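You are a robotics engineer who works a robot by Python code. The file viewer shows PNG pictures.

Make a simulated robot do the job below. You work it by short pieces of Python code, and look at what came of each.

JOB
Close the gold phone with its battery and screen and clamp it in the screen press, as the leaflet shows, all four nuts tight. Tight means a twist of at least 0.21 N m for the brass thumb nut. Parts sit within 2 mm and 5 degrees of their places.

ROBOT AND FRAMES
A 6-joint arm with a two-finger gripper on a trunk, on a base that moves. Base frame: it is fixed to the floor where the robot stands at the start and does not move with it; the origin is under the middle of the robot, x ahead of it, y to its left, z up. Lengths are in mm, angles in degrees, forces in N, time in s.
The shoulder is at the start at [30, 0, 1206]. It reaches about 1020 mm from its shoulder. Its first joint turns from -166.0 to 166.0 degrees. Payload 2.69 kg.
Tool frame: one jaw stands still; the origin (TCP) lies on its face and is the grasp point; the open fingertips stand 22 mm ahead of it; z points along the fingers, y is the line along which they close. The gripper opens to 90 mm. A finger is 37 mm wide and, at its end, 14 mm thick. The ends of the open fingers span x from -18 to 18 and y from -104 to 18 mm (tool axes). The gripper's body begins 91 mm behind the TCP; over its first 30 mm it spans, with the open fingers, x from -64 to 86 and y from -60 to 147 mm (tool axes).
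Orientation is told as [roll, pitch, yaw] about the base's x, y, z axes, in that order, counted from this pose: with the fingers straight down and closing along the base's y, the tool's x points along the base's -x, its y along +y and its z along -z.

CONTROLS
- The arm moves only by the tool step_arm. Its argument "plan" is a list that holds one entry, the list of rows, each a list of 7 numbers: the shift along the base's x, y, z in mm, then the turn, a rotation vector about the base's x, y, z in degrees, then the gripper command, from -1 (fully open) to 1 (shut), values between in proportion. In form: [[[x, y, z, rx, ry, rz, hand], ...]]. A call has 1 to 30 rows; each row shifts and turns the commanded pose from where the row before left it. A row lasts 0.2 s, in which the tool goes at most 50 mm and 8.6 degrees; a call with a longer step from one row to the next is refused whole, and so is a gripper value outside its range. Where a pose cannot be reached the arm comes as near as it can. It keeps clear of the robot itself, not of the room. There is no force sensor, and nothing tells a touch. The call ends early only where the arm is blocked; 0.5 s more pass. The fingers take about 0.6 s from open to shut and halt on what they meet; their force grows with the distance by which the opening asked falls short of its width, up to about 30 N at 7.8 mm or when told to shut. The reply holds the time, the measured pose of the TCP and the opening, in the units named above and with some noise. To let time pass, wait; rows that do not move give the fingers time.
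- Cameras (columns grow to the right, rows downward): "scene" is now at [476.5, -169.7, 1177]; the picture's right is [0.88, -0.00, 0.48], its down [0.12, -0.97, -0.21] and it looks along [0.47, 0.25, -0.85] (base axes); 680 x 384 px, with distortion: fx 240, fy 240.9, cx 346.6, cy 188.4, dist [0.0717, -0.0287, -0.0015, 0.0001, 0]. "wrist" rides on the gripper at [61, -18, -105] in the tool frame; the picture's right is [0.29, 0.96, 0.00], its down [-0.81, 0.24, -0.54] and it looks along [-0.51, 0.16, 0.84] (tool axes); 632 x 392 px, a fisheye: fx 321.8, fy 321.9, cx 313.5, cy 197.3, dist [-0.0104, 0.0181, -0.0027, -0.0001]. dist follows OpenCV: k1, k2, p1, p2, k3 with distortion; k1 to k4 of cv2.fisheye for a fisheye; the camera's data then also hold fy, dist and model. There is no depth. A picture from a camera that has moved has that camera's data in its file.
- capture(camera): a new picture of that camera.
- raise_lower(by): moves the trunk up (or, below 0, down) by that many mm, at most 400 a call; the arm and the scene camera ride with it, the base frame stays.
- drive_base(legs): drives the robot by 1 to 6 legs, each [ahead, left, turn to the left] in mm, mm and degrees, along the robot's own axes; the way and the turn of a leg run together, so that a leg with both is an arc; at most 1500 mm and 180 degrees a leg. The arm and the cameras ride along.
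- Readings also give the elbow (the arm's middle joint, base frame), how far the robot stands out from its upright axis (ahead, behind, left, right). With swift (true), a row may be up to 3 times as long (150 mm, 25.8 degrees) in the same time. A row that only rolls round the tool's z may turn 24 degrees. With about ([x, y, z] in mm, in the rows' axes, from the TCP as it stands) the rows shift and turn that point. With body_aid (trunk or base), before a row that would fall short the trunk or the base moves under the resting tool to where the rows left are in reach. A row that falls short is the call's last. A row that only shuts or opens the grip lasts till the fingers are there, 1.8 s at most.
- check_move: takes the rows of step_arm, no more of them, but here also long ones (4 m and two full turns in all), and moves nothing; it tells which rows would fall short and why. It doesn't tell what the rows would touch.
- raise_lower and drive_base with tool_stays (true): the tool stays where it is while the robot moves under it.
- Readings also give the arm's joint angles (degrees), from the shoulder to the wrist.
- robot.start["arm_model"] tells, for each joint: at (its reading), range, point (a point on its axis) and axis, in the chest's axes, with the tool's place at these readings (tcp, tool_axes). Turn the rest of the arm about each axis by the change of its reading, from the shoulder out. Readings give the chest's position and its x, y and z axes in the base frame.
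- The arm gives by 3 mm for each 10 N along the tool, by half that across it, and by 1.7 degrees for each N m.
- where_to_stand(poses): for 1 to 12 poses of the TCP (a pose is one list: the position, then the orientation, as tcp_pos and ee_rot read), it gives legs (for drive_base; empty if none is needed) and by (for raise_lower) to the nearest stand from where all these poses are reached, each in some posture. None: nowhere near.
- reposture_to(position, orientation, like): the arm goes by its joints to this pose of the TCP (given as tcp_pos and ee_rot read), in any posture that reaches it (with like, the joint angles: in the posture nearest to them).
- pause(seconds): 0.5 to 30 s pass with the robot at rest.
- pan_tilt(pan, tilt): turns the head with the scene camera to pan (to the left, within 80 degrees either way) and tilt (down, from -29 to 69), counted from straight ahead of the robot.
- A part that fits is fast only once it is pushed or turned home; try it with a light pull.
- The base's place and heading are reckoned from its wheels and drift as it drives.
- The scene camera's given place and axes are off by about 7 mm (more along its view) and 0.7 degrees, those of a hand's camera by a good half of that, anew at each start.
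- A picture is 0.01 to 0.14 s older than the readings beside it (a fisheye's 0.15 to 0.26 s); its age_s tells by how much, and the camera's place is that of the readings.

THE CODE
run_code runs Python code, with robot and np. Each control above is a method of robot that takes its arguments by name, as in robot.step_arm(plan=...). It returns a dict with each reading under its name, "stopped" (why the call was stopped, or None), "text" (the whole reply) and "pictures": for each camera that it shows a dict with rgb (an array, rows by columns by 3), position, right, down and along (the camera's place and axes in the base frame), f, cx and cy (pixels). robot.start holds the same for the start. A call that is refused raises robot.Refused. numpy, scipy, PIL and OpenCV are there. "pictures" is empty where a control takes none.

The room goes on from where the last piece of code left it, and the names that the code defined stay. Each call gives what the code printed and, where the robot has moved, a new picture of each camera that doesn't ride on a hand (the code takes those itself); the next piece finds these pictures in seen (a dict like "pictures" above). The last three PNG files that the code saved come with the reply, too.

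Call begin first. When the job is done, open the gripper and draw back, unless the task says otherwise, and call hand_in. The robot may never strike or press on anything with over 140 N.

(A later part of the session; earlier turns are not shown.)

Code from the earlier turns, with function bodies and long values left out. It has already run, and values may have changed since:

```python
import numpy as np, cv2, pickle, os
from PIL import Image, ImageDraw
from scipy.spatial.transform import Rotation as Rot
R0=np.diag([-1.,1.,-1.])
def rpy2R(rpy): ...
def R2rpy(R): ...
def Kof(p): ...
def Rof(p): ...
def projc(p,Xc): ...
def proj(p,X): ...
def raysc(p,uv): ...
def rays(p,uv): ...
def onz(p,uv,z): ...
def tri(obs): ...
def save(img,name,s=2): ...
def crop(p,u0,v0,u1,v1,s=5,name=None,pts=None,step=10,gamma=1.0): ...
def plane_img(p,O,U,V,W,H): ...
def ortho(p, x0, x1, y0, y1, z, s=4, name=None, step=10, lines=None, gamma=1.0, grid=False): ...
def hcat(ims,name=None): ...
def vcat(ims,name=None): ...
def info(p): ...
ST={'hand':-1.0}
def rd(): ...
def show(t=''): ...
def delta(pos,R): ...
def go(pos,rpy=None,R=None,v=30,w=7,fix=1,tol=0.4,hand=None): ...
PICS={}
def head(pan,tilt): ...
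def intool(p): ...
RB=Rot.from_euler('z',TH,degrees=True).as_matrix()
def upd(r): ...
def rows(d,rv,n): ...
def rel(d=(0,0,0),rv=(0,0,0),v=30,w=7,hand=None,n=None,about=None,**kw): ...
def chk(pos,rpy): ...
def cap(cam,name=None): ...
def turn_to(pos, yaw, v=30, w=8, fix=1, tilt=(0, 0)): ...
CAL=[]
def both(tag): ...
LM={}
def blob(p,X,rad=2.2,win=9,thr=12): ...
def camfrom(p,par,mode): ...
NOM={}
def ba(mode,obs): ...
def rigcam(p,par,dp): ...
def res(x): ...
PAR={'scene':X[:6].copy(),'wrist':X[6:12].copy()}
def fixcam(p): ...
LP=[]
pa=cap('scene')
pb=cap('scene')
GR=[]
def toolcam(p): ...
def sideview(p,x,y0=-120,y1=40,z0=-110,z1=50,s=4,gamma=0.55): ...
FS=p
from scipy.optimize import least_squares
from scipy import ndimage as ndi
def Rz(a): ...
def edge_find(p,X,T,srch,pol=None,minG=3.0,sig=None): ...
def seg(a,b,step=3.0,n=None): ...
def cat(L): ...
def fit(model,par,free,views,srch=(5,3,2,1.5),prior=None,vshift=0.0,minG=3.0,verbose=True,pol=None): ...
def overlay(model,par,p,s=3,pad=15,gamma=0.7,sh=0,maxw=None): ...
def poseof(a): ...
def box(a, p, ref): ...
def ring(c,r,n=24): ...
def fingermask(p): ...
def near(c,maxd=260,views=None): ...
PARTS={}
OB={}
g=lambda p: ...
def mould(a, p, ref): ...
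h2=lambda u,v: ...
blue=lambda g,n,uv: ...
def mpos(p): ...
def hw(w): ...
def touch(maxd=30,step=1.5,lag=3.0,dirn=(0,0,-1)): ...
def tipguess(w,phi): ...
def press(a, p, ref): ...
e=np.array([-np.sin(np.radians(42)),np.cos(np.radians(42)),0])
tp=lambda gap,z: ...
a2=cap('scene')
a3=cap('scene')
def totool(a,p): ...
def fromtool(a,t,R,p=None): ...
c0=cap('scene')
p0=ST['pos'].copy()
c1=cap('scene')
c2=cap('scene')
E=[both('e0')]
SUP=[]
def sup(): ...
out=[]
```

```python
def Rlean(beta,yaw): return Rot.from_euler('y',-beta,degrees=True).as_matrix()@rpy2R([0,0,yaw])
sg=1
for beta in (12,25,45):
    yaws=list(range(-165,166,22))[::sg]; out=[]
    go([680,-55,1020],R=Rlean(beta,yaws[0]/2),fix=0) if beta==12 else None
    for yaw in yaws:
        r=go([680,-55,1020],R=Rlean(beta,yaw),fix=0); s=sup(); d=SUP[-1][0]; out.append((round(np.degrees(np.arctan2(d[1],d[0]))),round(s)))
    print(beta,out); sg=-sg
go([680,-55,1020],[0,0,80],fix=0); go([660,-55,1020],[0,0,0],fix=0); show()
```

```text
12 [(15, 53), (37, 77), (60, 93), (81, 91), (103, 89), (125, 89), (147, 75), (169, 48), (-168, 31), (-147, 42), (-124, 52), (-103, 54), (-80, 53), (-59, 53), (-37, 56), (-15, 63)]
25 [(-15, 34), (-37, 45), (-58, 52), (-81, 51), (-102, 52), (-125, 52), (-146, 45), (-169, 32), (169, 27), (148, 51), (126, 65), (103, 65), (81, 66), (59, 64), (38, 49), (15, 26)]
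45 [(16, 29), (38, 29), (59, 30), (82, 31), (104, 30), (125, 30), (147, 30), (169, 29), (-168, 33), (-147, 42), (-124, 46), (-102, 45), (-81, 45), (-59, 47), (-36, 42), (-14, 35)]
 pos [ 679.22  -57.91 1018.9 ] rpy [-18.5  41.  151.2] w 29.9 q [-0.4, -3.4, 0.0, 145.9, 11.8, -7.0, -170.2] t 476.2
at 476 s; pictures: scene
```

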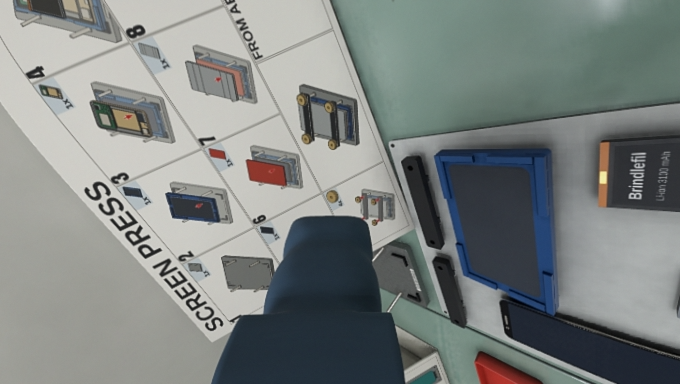

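```python
print(ST['r']['text']); print([k for k in ST['r']])
r=rel([0,0,0],[0,42,0],w=4); print(r['text']); show()
```

```text
time_s: 476.2
tcp_pos: [677.4, 76.3, 1018.9]
ee_rot: [-18.5, 41.0, 162.5]
width: 29.9
joint angles: [-0.4, -3.4, 0.0, 145.9, 11.8, -7.0, -170.2]
elbow: [257.6, -1.3, 1462.5]
out of reach, approached as far as the arm can: row 1 (row 1: joint 3, 6 at its end (1 is at the shoulder); short by 2.0 mm and 4.0 degrees)
joints allow a turn about the tool's z of: [350.0, -10.0]
trunk travel left (down, up): [-125.0, 415.0]
robot x, y, heading: [213.9, -11.3, 10.9]
stands out: [509.0, 270.0, 270.0, 270.0]
chest position: [215.7, -12.8, 1055.7]
chest axes: [[0.9808, 0.1951, -0.0015], [-0.1951, 0.9808, 0.0], [0.0015, 0.0003, 1.0]]
head pan, tilt: [0.0, 24.9]
['stopped', 'text', 'time_s', 'tcp_pos', 'ee_rot', 'width', 'joint angles', 'elbow', 'out of reach, approached as far as the arm can', "joints allow a turn about the tool's z of", 'trunk travel left (down, up)', 'robot x, y, heading', 'stands out', 'chest position', 'chest axes', 'head pan, tilt', 'pictures']
time_s: 478.8
tcp_pos: [676.8, 76.2, 1020.1]
ee_rot: [0.5, 2.3, 170.1]
width: 29.9
joint angles: [-0.5, 9.5, 0.0, 116.8, -1.7, 51.6, -157.3]
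elbow: [350.1, 12.6, 1450.0]
joints allow a turn about the tool's z of: [330.0, -10.0]
trunk travel left (down, up): [-125.0, 415.0]
robot x, y, heading: [213.9, -11.3, 10.9]
stands out: [556.0, 270.0, 270.0, 270.0]
chest position: [216.2, -12.8, 1055.6]
chest axes: [[0.9808, 0.1951, -0.0027], [-0.1951, 0.9808, 0.0], [0.0026, 0.0005, 1.0]]
head pan, tilt: [0.0, 24.9]
 pos [ 678.61  -57.89 1020.1 ] rpy [  0.5   2.3 158.8] w 29.9 q [-0.5, 9.5, 0.0, 116.8, -1.7, 51.6, -157.3] t 478.8
at 479 s; pictures: scene
```

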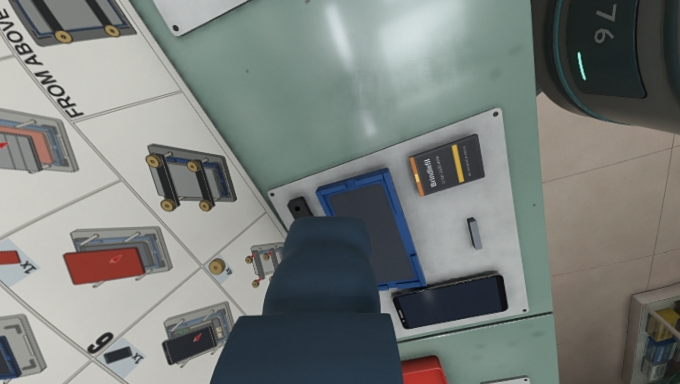

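```python
_upd0=upd
def upd(r):
    _upd0(r)
    for k in r:
        if k.startswith('out of reach'): print('SHORT:',r[k]); r['stopped']=r.get('stopped') or 'short'
    return r
go([660,-55,1020],[0,0,80],fix=0); go([660,-55,1020],[0,0,0],fix=0)
head(-50,0)
go([660,-40,1020],[0,0,0],fix=0); V1=cap('scene')
go([660,200,1020],[0,0,0],fix=0); V2=cap('scene')
go([700,150,960],[0,0,0],fix=0); V3=cap('scene')
save(V1,'a.png'); save(V2,'b.png'); save(V3,'c.png')
```

```text
at 490 s; pictures: scene, a.png, b.png, c.png
```

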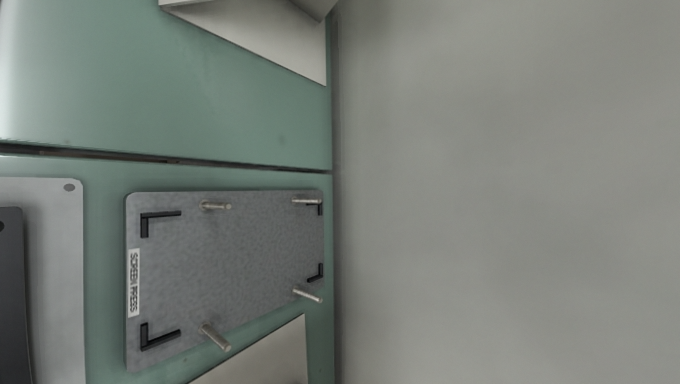

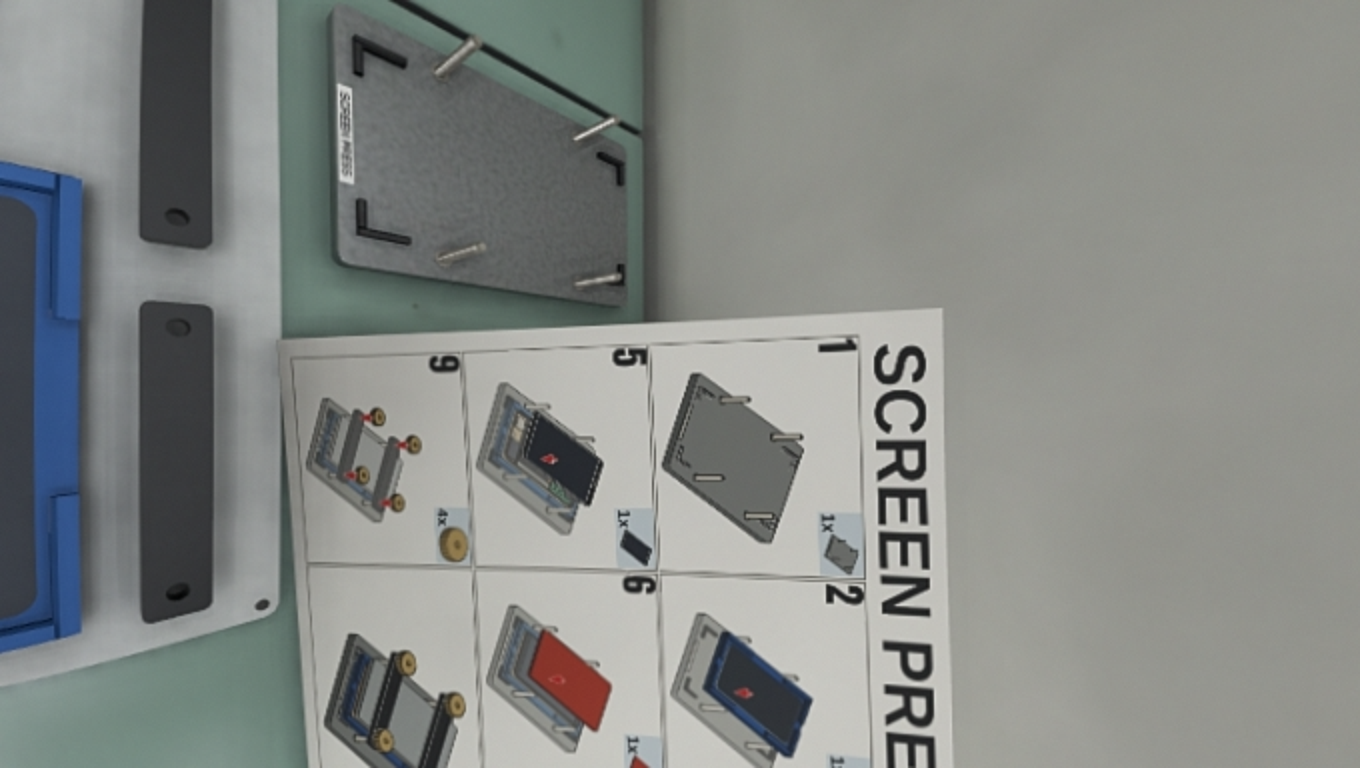

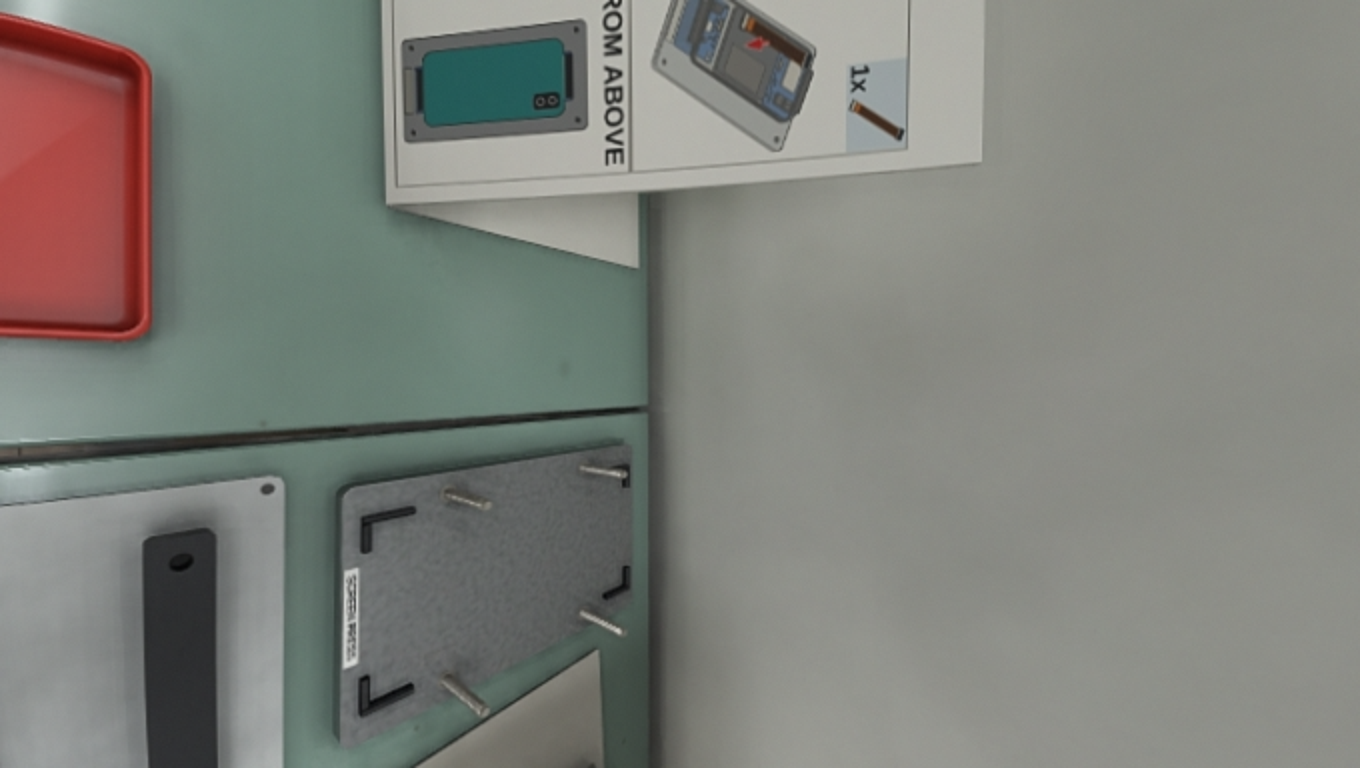

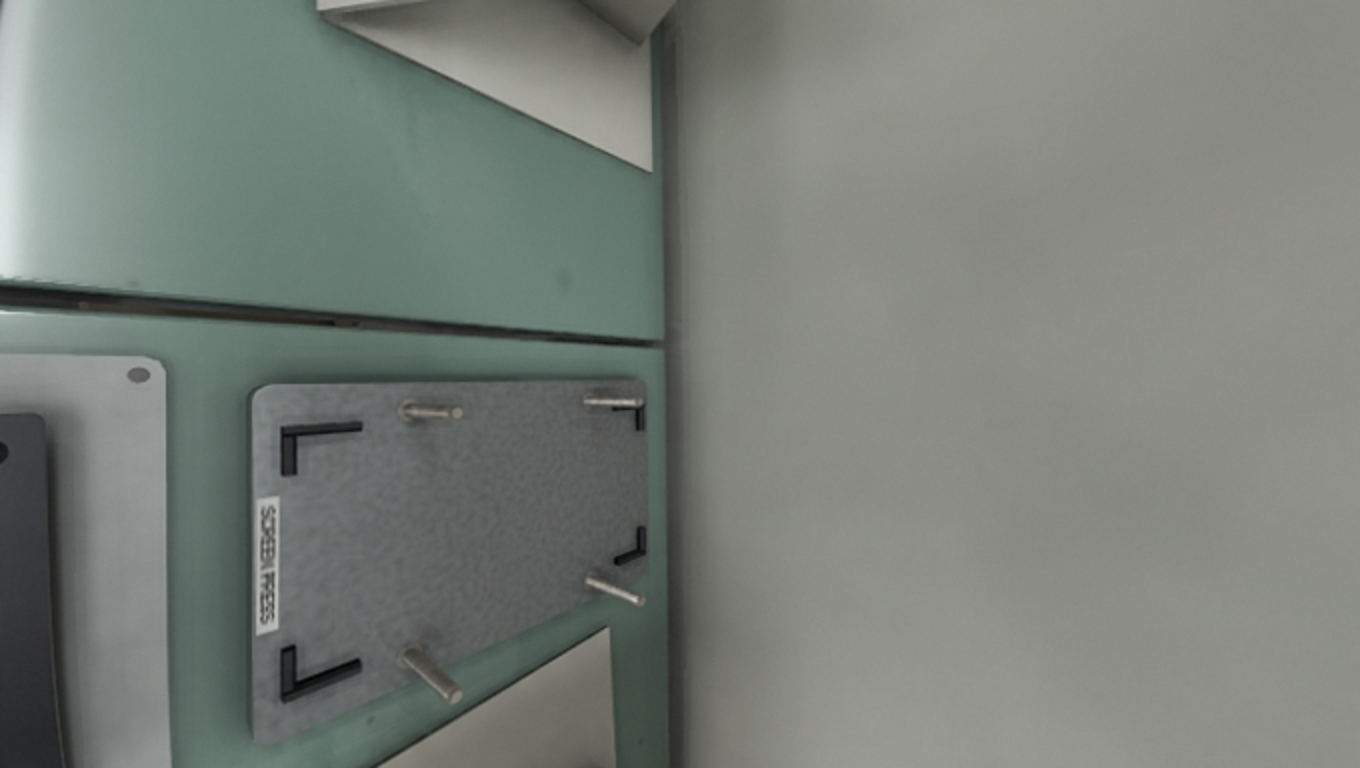

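```python
LTL=tri([(V1,h2(942,309)),(LP[0],(490,102.7))]); print('TL',LTL)
print('BL',onz(V1,[h2(279,340)],822), 'bottom edge',onz(PICS['sc2'],[(541,167),(553,0)],822))
print('TR',tri([(LP[2],(679-162,359)),(E[2][0],(18,94))]))
print('nBR',onz(V2,[h2(387,205)],822),onz(V3,[h2(319,10)],822))
nb=onz(V2,[h2(387,205)],822)[0]; d=rays(V2,[h2(981,162)])[0]; n=np.array([np.sin(np.radians(60)),0,-.5]); print('nTR',V2['position']+d*((nb-V2['position'])@n)/(d@n))
print('back edge',onz(V3,[h2(664,340),h2(668,700)],820),'foot',onz(V3,[h2(609,627)],821))
print('wedge',onz(E[0][0],[(232,91),(140,33)],821))
sc=[]
for u in range(1010,1160,8):
    I=[]
    for p in (V1,V2,V3):
        im=plane_img(p,[u,330,1080],[0,-1.5,0],[0,0,-1.5],110,110).astype(float).mean(2)
        im=np.log(im); im=ndi.gaussian_filter(im,2.5)-ndi.gaussian_filter(im,9); im=im[10:-10,10:-10]; I.append((im-im.mean())/im.std())
    sc.append((u,round((I[0]*I[1]).mean(),2),round((I[0]*I[2]).mean(),2),round((I[1]*I[2]).mean(),2)))
print([(a,float(b),float(c),float(d)) for a,b,c,d in sc])
```

```text
TL (array([ 935.5 ,   98.71, 1085.56]), [[-0.1, -0.1], [0.1, 0.1]])
BL [[793.92  90.28 822.  ]] bottom edge [[ 820.4  -327.21  822.  ]
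 [ 809.41 -181.63  822.  ]]
TR (array([ 970.36, -320.32, 1084.44]), [[-1.0, -0.4], [-0.5, -0.3]])
nBR [[838.81 409.46 822.  ]] [[838.46 412.26 822.  ]]
nTR [ 990.24  410.08 1084.29]
back edge [[1042.8   290.66  820.  ]
 [1043.31   25.96  820.  ]] foot [[986.84 100.66 821.  ]]
wedge [[ 977.31   18.7   821.  ]
 [1044.85  -97.24  821.  ]]
code42:14: RuntimeWarning: divide by zero encountered in log
  im=np.log(im); im=ndi.gaussian_filter(im,2.5)-ndi.gaussian_filter(im,9); im=im[10:-10,10:-10]; I.append((im-im.mean())/im.std())
code42:14: RuntimeWarning: invalid value encountered in subtract
  im=np.log(im); im=ndi.gaussian_filter(im,2.5)-ndi.gaussian_filter(im,9); im=im[10:-10,10:-10]; I.append((im-im.mean())/im.std())
[(1010, nan, nan, 0.64), (1018, nan, nan, 0.7), (1026, nan, nan, 0.76), (1034, nan, nan, 0.82), (1042, nan, nan, 0.86), (1050, nan, nan, 0.87), (1058, nan, nan, 0.87), (1066, nan, nan, 0.83), (1074, nan, nan, 0.76), (1082, nan, nan, 0.68), (1090, nan, nan, 0.59), (1098, nan, nan, 0.48), (1106, nan, nan, 0.38), (1114, nan, nan, 0.29), (1122, nan, nan, 0.2), (1130, nan, nan, 0.13), (1138, 0.01, 0.05, 0.07), (1146, 0.03, 0.04, 0.02), (1154, 0.02, -0.0, -0.04)]
at 490 s; pictures: none, as the robot has not moved
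```

```python
src7=r'''
def _boxpts(x,y,z,st=8):
    g=[np.linspace(a,b,max(2,int(np.ceil((b-a)/st))+1)) for a,b in (x,y,z)]
    P=np.stack(np.meshgrid(*g,indexing='ij'),-1); m=np.zeros(P.shape[:3],bool); m[[0,-1]]=1; m[:,[0,-1]]=1; m[:,:,[0,-1]]=1
    return P[m]
def zc(w): return -84+np.sqrt(95.2**2-(w+7-48)**2)
def handpts(w):
    t=np.linspace(0,2*np.pi,36,endpoint=False); P={}
    P['fix']=np.concatenate([_boxpts((-18,18),(0,16),(-28,22),5),_boxpts((-22,22),(0,24),(-91,-28))])
    th=np.arctan2(w+7-48,zc(w)+84); c,s=np.cos(th),np.sin(th); B=_boxpts((-19,19),(-9,9),(-10,102),6)
    P['mov']=np.stack([B[:,0],-48+B[:,1]*c-B[:,2]*s,-84+B[:,1]*s+B[:,2]*c],1)
    P['body']=np.concatenate([_boxpts((-45,45),(-36,50),(-190,-91)),_boxpts((-28,28),(-61,-30),(-190,-72))])
    P['cam']=_boxpts((45,92),(-45,8),(-150,-93))
    P['head']=np.concatenate([_boxpts((-45,45),(50,118),(-190,-105)),_boxpts((-45,45),(50,108),(-105,-52))])
    P['wrist']=np.concatenate([np.stack([r*np.cos(t),r*np.sin(t),z+0*t],1) for z,r in[(-190,49),(-200,52),(-212,55),(-225,58),(-238,60),(-255,58),(-275,48),(-290,30)]])
    return P
def sheet(P,BL,TL,TR):
    BL,TL,TR=[np.array(a,float) for a in(BL,TL,TR)]; a=TR-TL; La=np.linalg.norm(a); a/=La; b=BL-TL; b-=a*(b@a); Lb=np.linalg.norm(b); b/=Lb; n=np.cross(a,b)
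    if n[0]<0: n=-n
    Q=np.stack([(P-TL)@a-La/2,(P-TL)@b-Lb/2,(P-TL)@n-2],1); d=np.abs(Q)-[La/2,Lb/2,2]
    return np.linalg.norm(np.maximum(d,0),axis=1)+np.minimum(d.max(1),0)
ENV=np.zeros(3)
def clear(pos,R,w=30,detail=False,skip=()):
    out={}
    for k,P in handpts(w).items():
        if k in skip: continue
        W=P@R.T+np.asarray(pos,float)-ENV
        out[k,'wall']=(1050-W[:,0]).min()
        out[k,'leaf']=sheet(W,(794,90.5,822),(935.5,99,1086),(970.4,-320,1085)).min()
        out[k,'leaf2']=sheet(W,(839,409,822),(990,409,1085),(990,830,1085)).min()
        m=(W[:,0]>800)&(W[:,0]<990)&(W[:,2]<1010); out[k,'wedge']=(W[m,1]-22).min() if m.any() and pos[0]>790 else 999
        if k not in('fix','mov'): out[k,'low']=(W[:,2]-(885 if pos[0]>790 else 846)).min()
    k=min(out,key=out.get)
    return (round(out[k],1),k) if not detail else {a:round(b) for a,b in out.items() if b<30}
def Rtool(yaw,lean=0,roll=0):
    # roll>0: moving finger lower; lean>0: the body leans to the tool's -x (wrist camera rises)
    return Rz(yaw)@Rot.from_euler('y',lean,degrees=True).as_matrix()@Rot.from_euler('x',roll,degrees=True).as_matrix()@R0
'''
open('lib7.py','w').write(src7); exec(src7)
print(Rtool(0,20)@[0,0,-100])
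for nm,c in dict(FL=(864,248.3),FR=(864,142.3),RL=(960,248.3),RR=(960,142.3)).items():
    for lean in (-20,-10,0,10,20,30):
        ok=[]
        for yaw in range(-180,180,5):
            R=Rtool(yaw,lean); pos=np.array([*c,875])-R@[0,-13,10]
            if min(clear(pos,R,34)[0],clear(pos+R@[0,3,0],R,34)[0])>8: ok.append(yaw)
        runs=[]; 
        for y in ok:
            if runs and runs[-1][1]==y-5: runs[-1][1]=y
            else: runs.append([y,y])
        print(nm,lean,runs)
for W_ in (89,74,50):
    R=Rtool(0,0,12); print(W_,clear([912,195.3+W_/2-3,856],R,W_+8,True))
```

```text
[34.2   0.   93.97]
FL -20 [[-180, 145], [175, 175]]
FL -10 [[-180, 155], [175, 175]]
FL 0 [[-180, 175]]
FL 10 [[-180, -155], [-125, 175]]
FL 20 [[-180, -155], [-110, 175]]
FL 30 [[-180, -155], [25, 175]]
FR -20 [[-130, -5]]
FR -10 [[-105, -25]]
FR 0 []
FR 10 [[50, 55]]
FR 20 [[25, 65]]
FR 30 [[15, 150]]
RL -20 [[-15, 110]]
RL -10 [[-20, 115]]
RL 0 [[-15, 125]]
RL 10 [[-180, -175], [45, 175]]
RL 20 [[-180, -175], [70, 175]]
RL 30 [[-180, -175], [100, 175]]
RR -20 [[-30, -20]]
RR -10 []
RR 0 []
RR 10 [[85, 90]]
RR 20 [[70, 100]]
RR 30 [[75, 105]]
89 {('body', 'low'): 29}
74 {('body', 'low'): 29, ('wrist', 'leaf'): 25}
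50 {('body', 'leaf'): 21, ('body', 'low'): 29, ('wrist', 'leaf'): 14}
at 490 s; pictures: none, as the robot has not moved
```

```python
src8=r'''
TB=np.zeros(3)   # world = RB@bench+TB
def upd(r):
    if 'tcp_pos' in r:
        ST['pos']=RB.T@(np.array(r['tcp_pos'],float)-TB); ST['R']=RB.T@rpy2R(r['ee_rot']); ST['rpy']=R2rpy(ST['R']); ST['w']=r['width']; ST['r']=r; ST['q']=r.get('joint angles')
    if r.get('stopped'): print('STOPPED:',r['stopped'])
    for k in list(r):
        if k.startswith('out of reach'): print('SHORT:',r[k]); r['stopped']=r.get('stopped') or 'short'
    return r
def cap(cam,name=None):
    p=dict(robot.capture(camera=cam)['pictures'][cam])
    p['position']=RB.T@(np.asarray(p['position'],float)-TB)
    for k in ('right','down','along'): p[k]=RB.T@np.asarray(p[k],float)
    p['raw']={k:p[k].copy() for k in ('position','right','down','along')}
    p['tcp']=ST['pos'].copy(); p['Rt']=ST['R'].copy(); p['cam']=cam; p['head']=ST['r'].get('head pan, tilt'); p['q']=ST['q']; p['w']=ST['w']
    fixcam(p); fingermask(p)
    if name: PICS[name]=p
    return p
def register(views,names):
    global RB,TB
    obs=[]
    for p in views:
        for k in names:
            uv=blob(p,LM[k],win=12)
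            if uv is not None: obs.append((p,k,uv))
    f=lambda x:np.concatenate([proj(p,Rz(x[3])@(LM[k]-[700,100,820])+[700,100,820]+x[:3])[0]-uv for p,k,uv in obs])
    s=least_squares(f,np.zeros(4),loss='cauchy',f_scale=1.0); x=s.x
    print('register',x,len(obs),np.round(np.linalg.norm(f(x).reshape(-1,2),axis=1),1))
    c=np.array([700,100,820.]); Rr=Rz(x[3]); t=c+x[:3]-Rr@c
    TB=RB@t+TB; RB=RB@Rr; rd()
'''
open('lib8.py','w').write(src8); exec(src8)
head(0,10)
go([620,-30,1020],[0,0,0],fix=0)
r=upd(robot.drive_base(legs=[[35,100,0]])); print(r['text'])
vs=[]
for pos,yaw in [((640,-10,1000),0),((660,120,980),0),((720,100,980),70),((680,-150,990),80),((640,-220,990),0)]:
    go(pos,[0,0,yaw],fix=0); vs.append(cap('scene'))
register(vs,['L_nr','L_fr','L_nl','R_nl','R_fl','R_fr'])
print(RB.T@(np.array([*ST['r']['robot x, y, heading'][:2],0])-TB))
```

```text
time_s: 495.9
tcp_pos: [628.3, 197.8, 1019.0]
ee_rot: [-0.2, 0.1, 10.9]
width: 29.9
joint angles: [-3.8, 3.5, 0.0, 124.9, -0.1, 51.8, 4.1]
elbow: [319.3, 113.7, 1459.0]
trunk travel left (down, up): [-125.0, 415.0]
robot x, y, heading: [228.1, 89.1, 11.2]
stands out: [464.0, 270.0, 270.0, 270.0]
chest position: [230.7, 93.5, 1055.3]
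chest axes: [[0.9813, 0.1923, -0.002], [-0.1923, 0.9813, -0.0003], [0.0019, 0.0007, 1.0]]
head pan, tilt: [0.0, 10.1]
register [ 1.1  -0.06  0.11 -0.18] 13 [0.5 0.2 1.8 2.7 0.3 0.7 0.3 2.1 0.7 0.9 3.9 0.  1.4]
[240.19  41.06  -0.11]
at 507 s; pictures: scene
```

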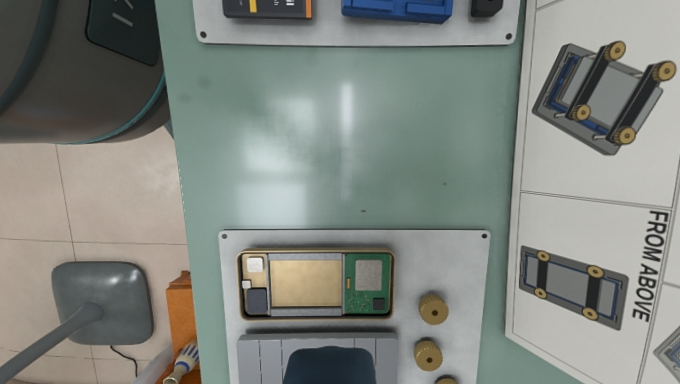

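```python
ALLP=[p for p in CAL+LP+[pa,pb,V1,V2,V3,FS,c0,a3,a2]+list(OB.values())+[g_[0] for g_ in GR] if p['cam']=='scene']
def rawtool(p):
    q=dict(p); q.update(p['raw']); return intool(q)
def headfk(x,pan,tilt):
    Rp=Rot.from_euler('y',pan,degrees=True).as_matrix(); Rt_=Rot.from_euler('x',tilt,degrees=True).as_matrix()
    Rc=Rp@Rt_@np.diag([-1.,-1,1])@Rot.from_rotvec(x[7:10],degrees=True).as_matrix()
    return np.array([x[0],x[1],x[2]])+Rp@(np.array([0,0,x[3]])+Rt_@x[4:7]),Rc
def f(x):
    o=[]
    for p in ALLP:
        t,Rc=rawtool(p); t2,R2=headfk(x,*p['head']); o+=[t-t2,Rot.from_matrix(Rc.T@R2).as_rotvec(degrees=True)*5]
    return np.concatenate(o+[x[3:5]*.01])
s=least_squares(f,np.array([0,91,-163,0,0,24,96,0,0,0.]),loss='soft_l1'); HK=s.x; print(HK,len(ALLP),np.std(s.fun[:-2].reshape(-1,6),0))
WP=[p for p in CAL if p['cam']=='wrist']; T=[rawtool(p) for p in WP]
NOM['wrist']=(np.mean([t[0] for t in T],0),Rot.from_matrix([t[1] for t in T]).mean().as_matrix()); print(NOM['wrist'][0])
def camtool(p,par=None):
    t,Rc=NOM['wrist'] if p['cam']=='wrist' else headfk(HK,*p['head'])
    par=PAR[p['cam']] if par is None else par
    return t+Rc@par[:3], Rc@Rot.from_rotvec(par[3:6],degrees=True).as_matrix()
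def setcam(p,tcp,Rt,par=None):
    q=dict(p); t,Rc=camtool(p,par); q['position']=tcp+Rt@t; q['right'],q['down'],q['along']=(Rt@Rc).T; return q
# joint refinement on edges
MODELS={'mould':(mould,blue),'pad':(box,None),'screen':(box,None),'bat':(box,None),'plate':(box,None)}
PARTS['pad'].update(rx=0,ry=0,h=5,top=True); PARTS['screen'].update(rx=0,ry=0,h=.5); PARTS['bat'].update(rx=0,ry=0,h=0.5); PARTS['plate'].update(rx=0,ry=0,h=8)
pairs=[(CAL[i],CAL[i+1]) for i in range(0,len(CAL),2)]
for a,b in pairs: fingermask(a); fingermask(b)
pairs=pairs[:26]
names=list(MODELS); DP=np.zeros((len(pairs),6)); PP={k:np.zeros(6) for k in names}; PC={k:PAR[k].copy() for k in PAR}
pk=['x','y','z','yaw','L','W']
def pmodel(k,d): a=dict(PARTS[k]); [a.__setitem__(n,a[n]+v) for n,v in zip(pk,d)]; return a
def toolpose(p,dp): return p['tcp']+dp[:3],Rot.from_rotvec(dp[3:],degrees=True).as_matrix()@p['Rt']
import time; t0=time.time()
from scipy.sparse import lil_matrix
for it,sr in enumerate((3,2)):
    DATA=[]
    for i,pr in enumerate(pairs):
        for p in pr:
            q=setcam(p,*toolpose(p,DP[i]),PC[p['cam']])
            for k in names:
                a=pmodel(k,PP[k])
                if np.linalg.norm(poseof(a)[0]-q['position'])>260: continue
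                X_,T_=MODELS[k][0](a,q,a); uv,n,ok,G=edge_find(q,X_,T_,sr,pol=MODELS[k][1],minG=5)
                if ok.sum()>15: DATA.append((i,p,k,a,q,uv[ok],n[ok],ok))
    def res(x,jac=False):
        pc={'scene':x[:6],'wrist':x[6:12]}; pp=x[12:12+6*len(names)].reshape(-1,6); dp=x[12+6*len(names):].reshape(-1,6); out=[]
        for i,p,k,a,q0,uv,n,ok in DATA:
            q=setcam(p,*toolpose(p,dp[i]),pc[p['cam']]); X_,_=MODELS[k][0](pmodel(k,pp[names.index(k)]),q0,a)
            out.append(((proj(q,X_[ok])-uv)*n).sum(1)/(0.6 if p['cam']=='scene' else 1.0))
        out.append((dp/np.array([.55,.55,.55,.1,.1,.1])).ravel()); return np.concatenate(out)
    x0=np.concatenate([PC['scene'],PC['wrist']]+[PP[k] for k in names]+[DP.ravel()])
    N=sum(len(d[5]) for d in DATA); J=lil_matrix((N+DP.size,len(x0)),dtype=int); r0=0; o=12+6*len(names)
    for i,p,k,a,q0,uv,n,ok in DATA:
        sl=slice(r0,r0+len(uv)); r0+=len(uv); c=0 if p['cam']=='scene' else 6
        J[sl,c:c+6]=1; j=12+6*names.index(k); J[sl,j:j+6]=1; J[sl,o+6*i:o+6*i+6]=1
    for j in range(DP.size): J[N+j,o+j]=1
    s=least_squares(res,x0,jac_sparsity=J,loss='soft_l1',f_scale=.7,max_nfev=12,x_scale='jac',tr_options=dict(maxiter=400,atol=1e-9,btol=1e-9)); x=s.x
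    PC={'scene':x[:6],'wrist':x[6:12]}; PP={k:x[12+6*j:18+6*j] for j,k in enumerate(names)}; DP=x[o:].reshape(-1,6)
    print(N,np.median(np.abs(s.fun[:N])),PC,time.time()-t0)
for k in names: print(k,{n:round(pmodel(k,PP[k])[n],2) for n in pk})
print(DP.std(0),DP.mean(0)); print(PAR)
```

```text
[  -0.46   90.88 -163.26    1.49    0.24   24.02   96.91    0.01    0.02    0.  ] 57 [0.64 0.59 0.63 0.29 0.39 0.34]
[  61.11  -18.51 -106.65]
5083 0.2869135641912668 {'scene': array([ 6.4 ,  2.49, -4.72, -0.04,  0.55,  0.36]), 'wrist': array([-0.96,  0.9 ,  3.33, -0.11, -0.12,  0.01])} 9.642334699630737
5114 0.2610258844846527 {'scene': array([ 6.67,  2.73, -5.19, -0.07,  0.49,  0.47]), 'wrist': array([-1.06,  2.02,  3.02,  0.11, -0.13,  0.05])} 21.275623321533203
mould {'x': np.float64(688.33), 'y': np.float64(61.66), 'z': np.float64(838.42), 'yaw': np.float64(89.39), 'L': np.float64(168.93), 'W': np.float64(89.0)}
pad {'x': np.float64(623.47), 'y': np.float64(-460.73), 'z': np.float64(838.03), 'yaw': np.float64(-1.45), 'L': np.float64(155.51), 'W': np.float64(76.03)}
screen {'x': np.float64(624.38), 'y': np.float64(204.47), 'z': np.float64(835.55), 'yaw': np.float64(-1.41), 'L': np.float64(149.05), 'W': np.float64(69.43)}
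bat {'x': np.float64(583.19), 'y': np.float64(-0.15), 'z': np.float64(837.39), 'yaw': np.float64(-0.19), 'L': np.float64(69.73), 'W': np.float64(49.87)}
plate {'x': np.float64(617.8), 'y': np.float64(-359.96), 'z': np.float64(841.48), 'yaw': np.float64(-0.22), 'L': np.float64(162.69), 'W': np.float64(80.99)}
[0.38 1.24 0.64 0.18 0.09 0.08] [-0.05  0.08 -0.02 -0.02  0.01 -0.  ]
{'scene': array([ 6.43,  2.44, -5.01, -0.04,  0.57,  0.31]), 'wrist': array([-0.76, -0.03,  3.21, -0.3 , -0.05,  0.05])}
at 507 s; pictures: none, as the robot has not moved
```

```python
PAR0={k:v.copy() for k,v in PAR.items()}
lmk=['L_nr','L_fr','R_nl','R_fl','R_nr','R_fr','L_nl','L_fl','nut0','nut1','nut2','nut3']
nP=len(names); oP=12; oL=oP+6*nP; oD=oL+3*len(lmk); NX=oD+6*len(pairs)
x=np.zeros(NX); x[:6]=PAR0['scene']; x[6:12]=PAR0['wrist']
LM['R_nr']=LM['R_nl']+LM['R_fr']-LM['R_fl']; LM['L_fl']=LM['L_nl']+LM['L_fr']-LM['L_nr']
for it,sr in enumerate((4,3,3,2,2,2)):
    H=np.zeros((NX,NX)); gvec=np.zeros(NX); E_={'scene':[],'wrist':[],'lm':[]}
    def add(idx,fun,sig,tag):
        z=x[idx]; r0=fun(z); J=np.stack([(fun(z+np.eye(len(z))[j]*1e-3)-r0)/1e-3 for j in range(len(z))],1)
        w=1/(1+(r0/(0.35 if it>1 else 1.0))**2)/sig**2 if tag else np.ones(len(r0))/sig**2
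        H[np.ix_(idx,idx)]+=J.T@(J*w[:,None]); gvec[idx]+=J.T@(w*r0)
        if tag: E_[tag].append(r0)
    for i,pr in enumerate(pairs):
        iD=list(range(oD+6*i,oD+6*i+6))
        add(iD,lambda z:z/np.array([.6,.6,.6,.1,.1,.1]),1,None)
        p=pr[0]; ds=p['raw']['position']-(p['tcp']+p['Rt']@headfk(HK,*p['head'])[0])
        add(iD,lambda z:(z[:3]-ds)/.45,1,None)
        for p in pr:
            iC=list(range(0,6)) if p['cam']=='scene' else list(range(6,12))
            q=setcam(p,*toolpose(p,x[iD]),x[iC])
            for j,k in enumerate(names):
                iP=list(range(oP+6*j,oP+6*j+6)); a=pmodel(k,x[iP])
                if np.linalg.norm(poseof(a)[0]-q['position'])>260: continue
                X_,T_=MODELS[k][0](a,q,a); uv,n,ok,G=edge_find(q,X_,T_,sr,pol=MODELS[k][1],minG=5)
                if ok.sum()<15: continue
                add(iC+iD+iP,lambda z:((proj(setcam(p,*toolpose(p,z[6:12]),z[:6]),MODELS[k][0](pmodel(k,z[12:]),q,a)[0][ok])-uv[ok])*n[ok]).sum(1),0.8,p['cam'])
            for j,k in enumerate(lmk):
                iL=list(range(oL+3*j,oL+3*j+3)); uv=blob(q,LM[k]+x[iL],win=3)
                if uv is None or np.linalg.norm(LM[k]-q['position'])>330: continue
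                add(iC+iD+iL,lambda z:proj(setcam(p,*toolpose(p,z[6:12]),z[:6]),LM[k]+z[12:])[0]-uv,0.25,'lm')
    H+=np.eye(NX)*1e-3; x=x-np.linalg.solve(H,gvec)
    print(x[:6],x[6:12],{k:round(float(np.median(np.abs(np.concatenate(v)))),2) for k,v in E_.items()})
print('sd',np.sqrt(np.diag(np.linalg.inv(H)))[:12])
for j,k in enumerate(names): print(k,{n:round(float(pmodel(k,x[oP+6*j:oP+6*j+6])[n]),2) for n in pk})
print(x[oD:].reshape(-1,6).std(0)); print(np.array([LM[k] for k in lmk])+x[oL:oD].reshape(-1,3))
XC=x.copy()
```

```text
[ 6.56  2.31 -5.33 -0.13  0.53  0.3 ] [-1.5   1.58  2.88 -0.03  0.06  0.06] {'scene': 0.6, 'wrist': 0.99, 'lm': 0.69}
[ 6.51  2.31 -5.48 -0.13  0.54  0.28] [-1.75  1.91  2.8   0.03  0.11  0.03] {'scene': 0.21, 'wrist': 0.41, 'lm': 0.3}
[ 6.46  2.35 -5.51 -0.11  0.56  0.3 ] [-1.89  1.9   2.81  0.02  0.13  0.04] {'scene': 0.21, 'wrist': 0.36, 'lm': 0.26}
[ 6.43  2.36 -5.57 -0.11  0.57  0.3 ] [-1.97  1.94  2.77  0.01  0.14  0.04] {'scene': 0.18, 'wrist': 0.32, 'lm': 0.23}
[ 6.42  2.39 -5.68 -0.11  0.58  0.3 ] [-2.03  2.03  2.68  0.02  0.16  0.04] {'scene': 0.16, 'wrist': 0.28, 'lm': 0.22}
[ 6.42  2.41 -5.76 -0.11  0.57  0.31] [-2.07  2.1   2.6   0.02  0.16  0.04] {'scene': 0.15, 'wrist': 0.26, 'lm': 0.2}
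sd [0.14 0.22 1.01 0.03 0.03 0.04 0.19 0.58 0.87 0.04 0.04 0.04]
mould {'x': 688.14, 'y': 61.91, 'z': 838.67, 'yaw': 89.56, 'L': 168.85, 'W': 88.99}
pad {'x': 623.42, 'y': -460.61, 'z': 837.65, 'yaw': -1.3, 'L': 155.58, 'W': 75.99}
screen {'x': 623.81, 'y': 204.87, 'z': 835.31, 'yaw': -1.28, 'L': 149.38, 'W': 69.58}
bat {'x': 583.13, 'y': -0.24, 'z': 837.29, 'yaw': -0.02, 'L': 69.79, 'W': 49.76}
plate {'x': 617.64, 'y': -359.68, 'z': 841.16, 'yaw': -0.04, 'L': 163.15, 'W': 81.39}
[0.46 0.6  0.5  0.06 0.06 0.06]
[[ 523.87  -33.97  824.2 ]
 [ 786.54  -34.26  824.84]
 [ 523.77 -215.95  824.51]
 [ 786.28 -216.18  824.13]
 [ 522.24 -516.31  820.74]
 [ 785.94 -513.65  823.86]
 [ 524.64  263.82  824.73]
 [ 787.78  263.86  824.37]
 [ 734.98 -291.34  839.09]
 [ 732.39 -344.98  839.  ]
 [ 756.42 -390.42  839.84]
 [ 734.53 -439.55  839.58]]
at 507 s; pictures: none, as the robot has not moved
```

```python
PAR={'scene':np.array([6.42,2.41,-5.0,-0.11,0.57,0.31]),'wrist':np.array([-2.07,1.70,3.23,0.02,0.16,0.04])}
src9=r'''
def fixcam(p):
    q=setcam(p,p['tcp'],p['Rt'])
    for k in('position','right','down','along'): p[k]=q[k]
def look(wait=True):
    if wait: rd()
    a=cap('scene'); b=cap('wrist')
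    ds=a['raw']['position']-(a['tcp']+a['Rt']@headfk(HK,*a['head'])[0])
    ST['pos']=ST['pos']+0.7*ds
    for p in(a,b): p['tcp']=ST['pos'].copy(); fixcam(p)
    return [a,b]
def move(pos,R,v=10,w=5):
    d,rv=delta(pos,R); return rel(d,rv,v,w)
def safe_go(pos,R,v=30,w=7,minc=6,skip=()):
    d,rv=delta(pos,R); worst=(999,None)
    for f in np.linspace(0,1,2+int(np.linalg.norm(d)/20+np.linalg.norm(rv)/8)):
        c=clear(ST['pos']+f*d,Rot.from_rotvec(f*rv,degrees=True).as_matrix()@ST['R'],ST['w'],skip=skip)
        if c[0]<worst[0]: worst=c
    if worst[0]<minc: raise RuntimeError('too close %s'%(worst,))
    r=rel(d,rv,v,w)
    if r.get('stopped'): raise RuntimeError('stopped')
    return r
def ov2(model,a,vs,name='a.png',s=1,extra=None):
    ims=[overlay(model,a,p,s=s,pad=700) for p in vs]
    return hcat(ims,name)
def grasp_pose(a,phi,zf,gap=0.0,dx=0.0,dz=0.0,lean=0):
    # fixed pad point (0,0,zf) on the part's +y top edge
    c,R=poseof(a); Rt=R@Rtool(0,lean,phi)
    return c+R@[dx,a['W']/2+gap,dz]-Rt@[0,0,zf],Rt
def inpart(a,w=None):
    c,R=poseof(a); w=ST['w'] if w is None else w
    f=lambda t:R.T@(ST['pos']+ST['R']@np.array(t,float)-c)
    return 'fixtip',f([0,0,22]).round(1).tolist(),'capsule',f([0,-w-7,zc(w)]).round(1).tolist(),'relrot',R2rpy(R.T@ST['R']).round(1).tolist()
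'''
open('lib9.py','w').write(src9); exec(src9)
M=dict(PARTS['mould'],x=688.15,y=61.9,z=838.0,yaw=89.58,L=168.8,W=89.0)
rel(hand=-1,n=3); head(0,18)
pos,R=grasp_pose(M,10.1,16,gap=1.8)
safe_go([650,-60,980],Rtool(45)); safe_go(pos+[0,0,70],R); safe_go(pos+[0,0,30],R,v=15)
vs=look(); show()
M1=fit(mould,M,['x','y','z','yaw'],vs,pol=blue,srch=(5,3,2))
for p in vs: fit(mould,M1,['x','y'],[p],pol=blue,srch=(3,2))
print(inpart(M1)); ov2(mould,M1,vs)
```

```text
pos [648.2   61.79 889.39] rpy [19.1   0.   89.68] w 89.9 q [-2.1, 25.5, 0.0, 120.6, 1.0, 52.8, -88.4] t 515.3
{'x': 687.55, 'y': 62.59, 'z': 837.74, 'yaw': 89.7} n [78, 142] med 0.25 in 0.85 
{'x': 687.37, 'y': 62.51} n [79] med 0.15 in 0.96 
{'x': 687.59, 'y': 63.19} n [147] med 0.18 in 0.81 
('fixtip', [-1.0, 50.8, 23.3], 'capsule', [-1.0, -48.9, 30.1], 'relrot', [10.2, -0.0, -0.0])
at 515 s; pictures: scene, a.png
```

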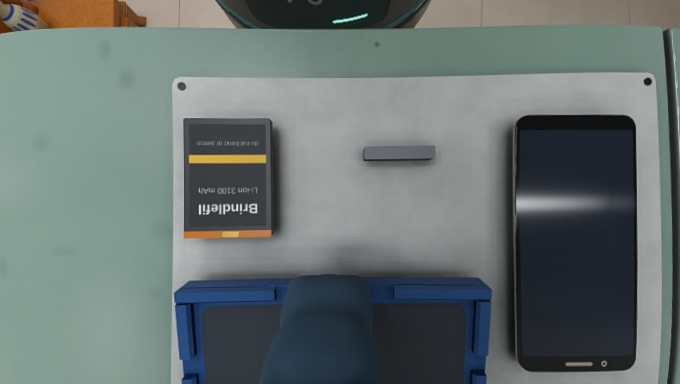

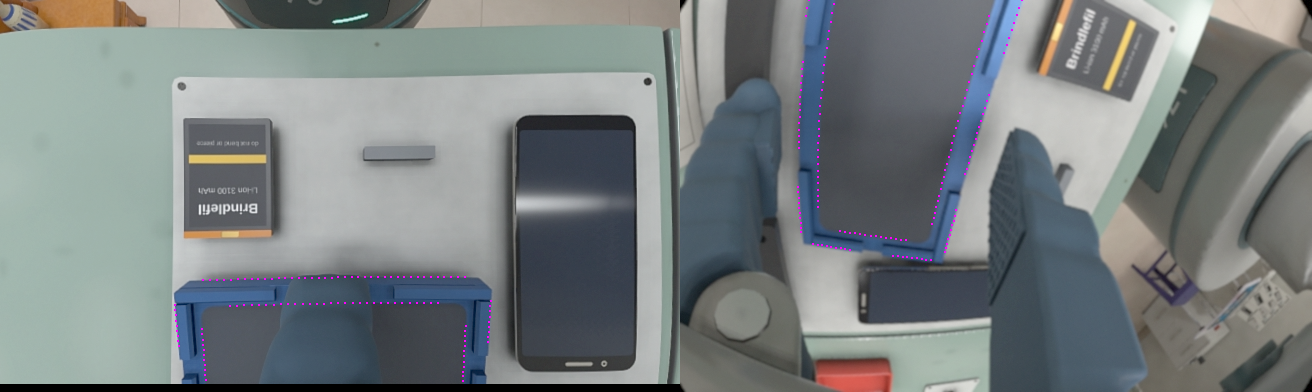

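```python
M=M1
for dz in (17,14,9,4,1.5):
    pos,R=grasp_pose(M,10.1,16,gap=1.6)
    move(pos+[0,0,dz],R,v=4)
    vs=look(); M=fit(mould,M,['x','y','z','yaw'],vs,pol=blue,srch=(4,2)); pos,R=grasp_pose(M,10.1,16,gap=1.6)
    err=ST['pos']-pos-[0,0,dz]; print(dz,'err',err,inpart(M),ST['w'])
    if dz<10 and (abs(err[0])>1.2 or err[2]>2.5): break
ov2(mould,M,vs)
```

```text
{'x': 687.65, 'y': 62.29, 'z': 837.49, 'yaw': 89.65} n [71, 116] med 0.26 in 0.85 
17 err [-0.28  0.76  0.12] ('fixtip', [0.8, 50.1, 11.0], 'capsule', [0.8, -49.6, 17.8], 'relrot', [10.2, 0.0, 0.0]) 89.9
{'x': 687.82, 'y': 62.6, 'z': 837.92, 'yaw': 89.68} n [71, 120] med 0.35 in 0.81 
14 err [ 0.91 -0.18 -0.19] ('fixtip', [-0.2, 48.4, 7.9], 'capsule', [-0.2, -51.2, 14.7], 'relrot', [10.2, -0.0, 0.0]) 89.9
{'x': 687.48, 'y': 62.75, 'z': 837.94, 'yaw': 89.57} n [67, 115] med 0.34 in 0.85 
9 err [-0.18 -0.09 -0.05] ('fixtip', [-0.1, 48.7, 2.9], 'capsule', [-0.1, -51.0, 10.1], 'relrot', [10.0, 0.0, 0.0]) 89.9
{'x': 687.86, 'y': 62.39, 'z': 837.7, 'yaw': 89.63} n [68, 118] med 0.34 in 0.69 
4 err [-0.21  0.06  2.33] ('fixtip', [0.1, 47.8, 0.2], 'capsule', [-0.0, -51.7, 9.7], 'relrot', [8.7, -0.0, -0.0]) 89.9
{'x': 687.85, 'y': 62.92, 'z': 837.74, 'yaw': 89.6} n [69, 120] med 0.24 in 0.87 
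1.5 err [0.05 0.06 3.62] ('fixtip', [-0.0, 47.1, -1.0], 'capsule', [0.1, -52.2, 9.7], 'relrot', [8.0, 0.2, 0.1]) 89.9
at 521 s; pictures: scene, a.png
```

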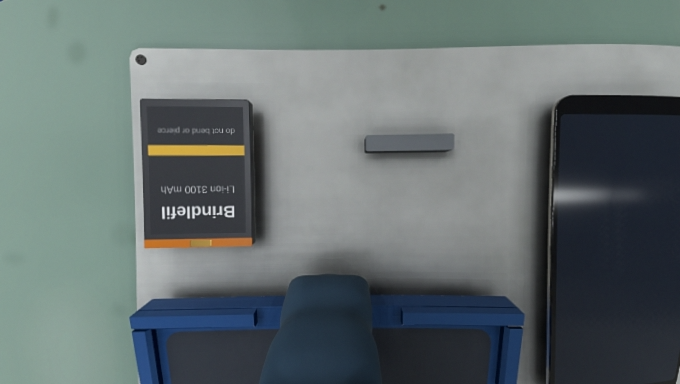

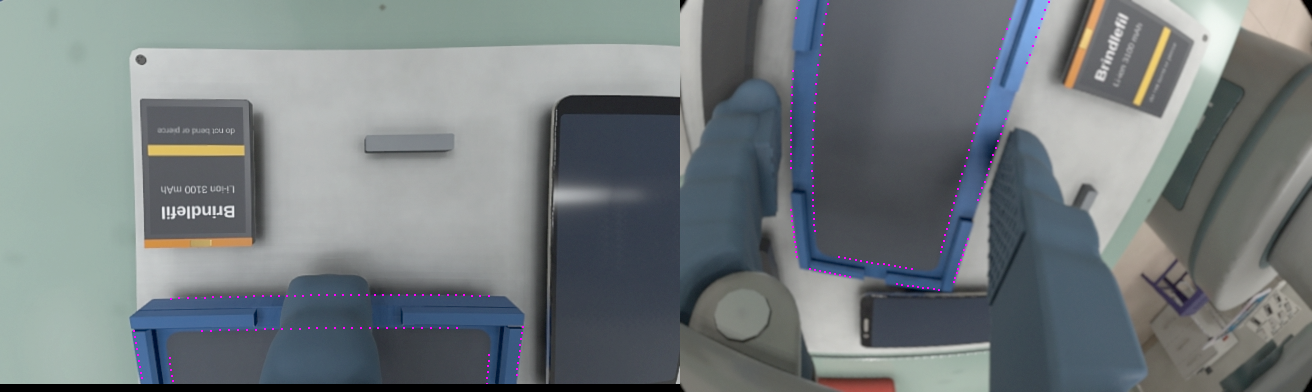

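```python
stall=vs
rel([0,0,22],v=6)
vs=look(); show()
B1=dict(PARTS['bar1'],x=758.0,y=39.7,z=842.5,rx=0,ry=0,yaw=90,L=125.6,W=20,h=11)
hcat([crop(p,0,0,220,300,s=3,gamma=.6,pts=proj(p,box(dict(B1,top=True),p,B1)[0])) for p in (stall[1],vs[1])],'a.png')
```

```text
pos [647.52  62.53 881.72] rpy [20.4  -0.1  89.58] w 89.9 q [-2.1, 27.0, 0.0, 120.1, 1.2, 53.1, -88.4] t 522.7
at 523 s; pictures: scene, a.png
```

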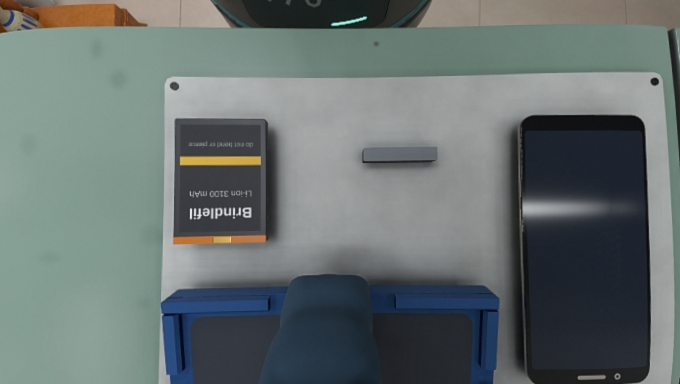

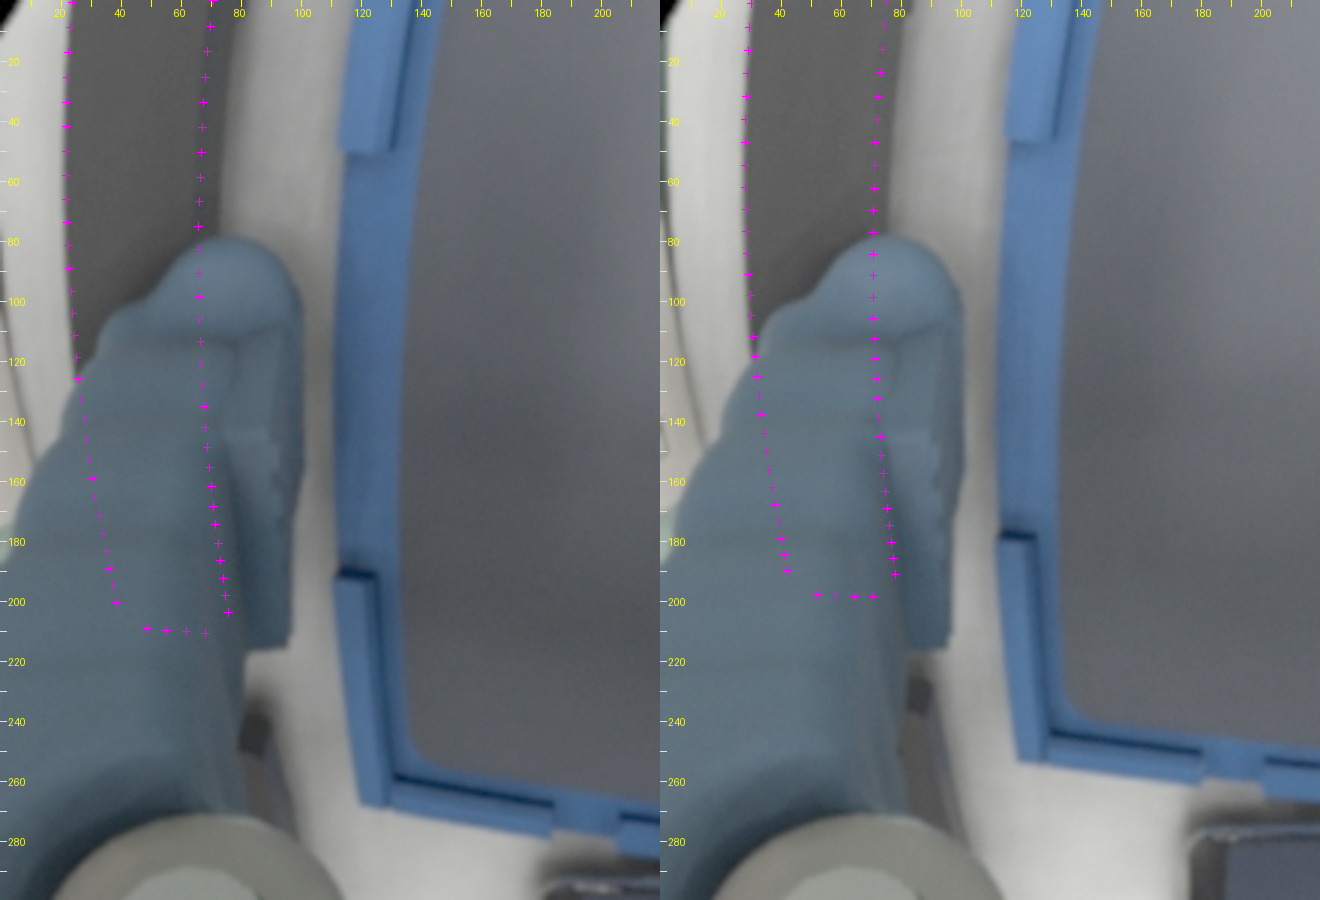

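```python
rel([0,0,30],v=15); rel(hand=hw(8),n=4)
safe_go([743,39.7,890],Rtool(90),v=15); vs=look()
B1=fit(box,dict(B1,top=True),['x','y','yaw'],vs,srch=(4,2))
move([B1['x']-10-4,B1['y'],872],Rtool(90)); vs=look(); move([B1['x']-10-3,B1['y'],859.5],Rtool(90),v=5); vs=look(); show()
rel([10.5,0,0],v=2); vs=look(); show()
rel([-4,0,0],v=3); rel([0,0,35],v=10); vs=look()
B1=fit(box,dict(B1,x=B1['x']+7),['x','y','yaw'],vs,srch=(5,3,2))
ov2(box,B1,vs)
```

```text
{'x': 759.67, 'y': 40.86, 'yaw': 89.61} n [47, 37] med 0.45 in 0.67 
 pos [745.4   40.69 859.72] rpy [-0.1   0.2  89.98] w 8.7 q [0.3, 29.2, 0.0, 117.6, -0.4, 33.1, -90.0] t 529.7
 pos [756.13  38.67 859.07] rpy [-0.1   0.2  89.98] w 8.7 q [0.5, 30.2, 0.0, 115.6, -0.4, 34.0, -90.2] t 531.6
{'x': 767.14, 'y': 38.22, 'yaw': 92.84} n [25, 0] med 0.65 in 0.56
at 534 s; pictures: scene, a.png
```

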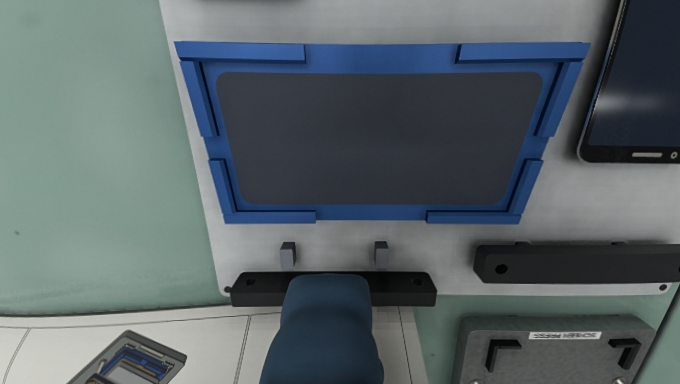

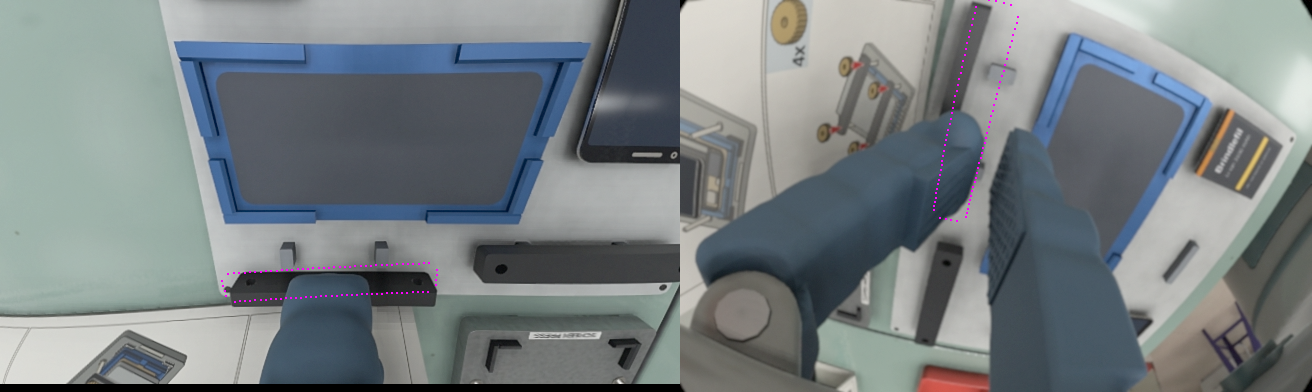

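```python
safe_go([790,40,915],Rtool(90),v=15); head(0,5); va=look()
safe_go([760,-40,905],Rtool(20),v=15); head(0,10); vb=look()
vcat([crop(va[0],180,150,520,330,s=4,gamma=.5),crop(vb[0],250,20,520,370,s=2,gamma=.5)],'a.png')
```

```text
Traceback (most recent call last):
  File "code51", line 3, in <module>
    safe_go([760,-40,905],Rtool(20),v=15); head(0,10); vb=look()
    ~~~~~~~^^^^^^^^^^^^^^^^^^^^^^^^^^^^^^
RuntimeError: too close (np.float64(-74.2), ('cam', 'wedge'))
at 536 s; pictures: scene
```

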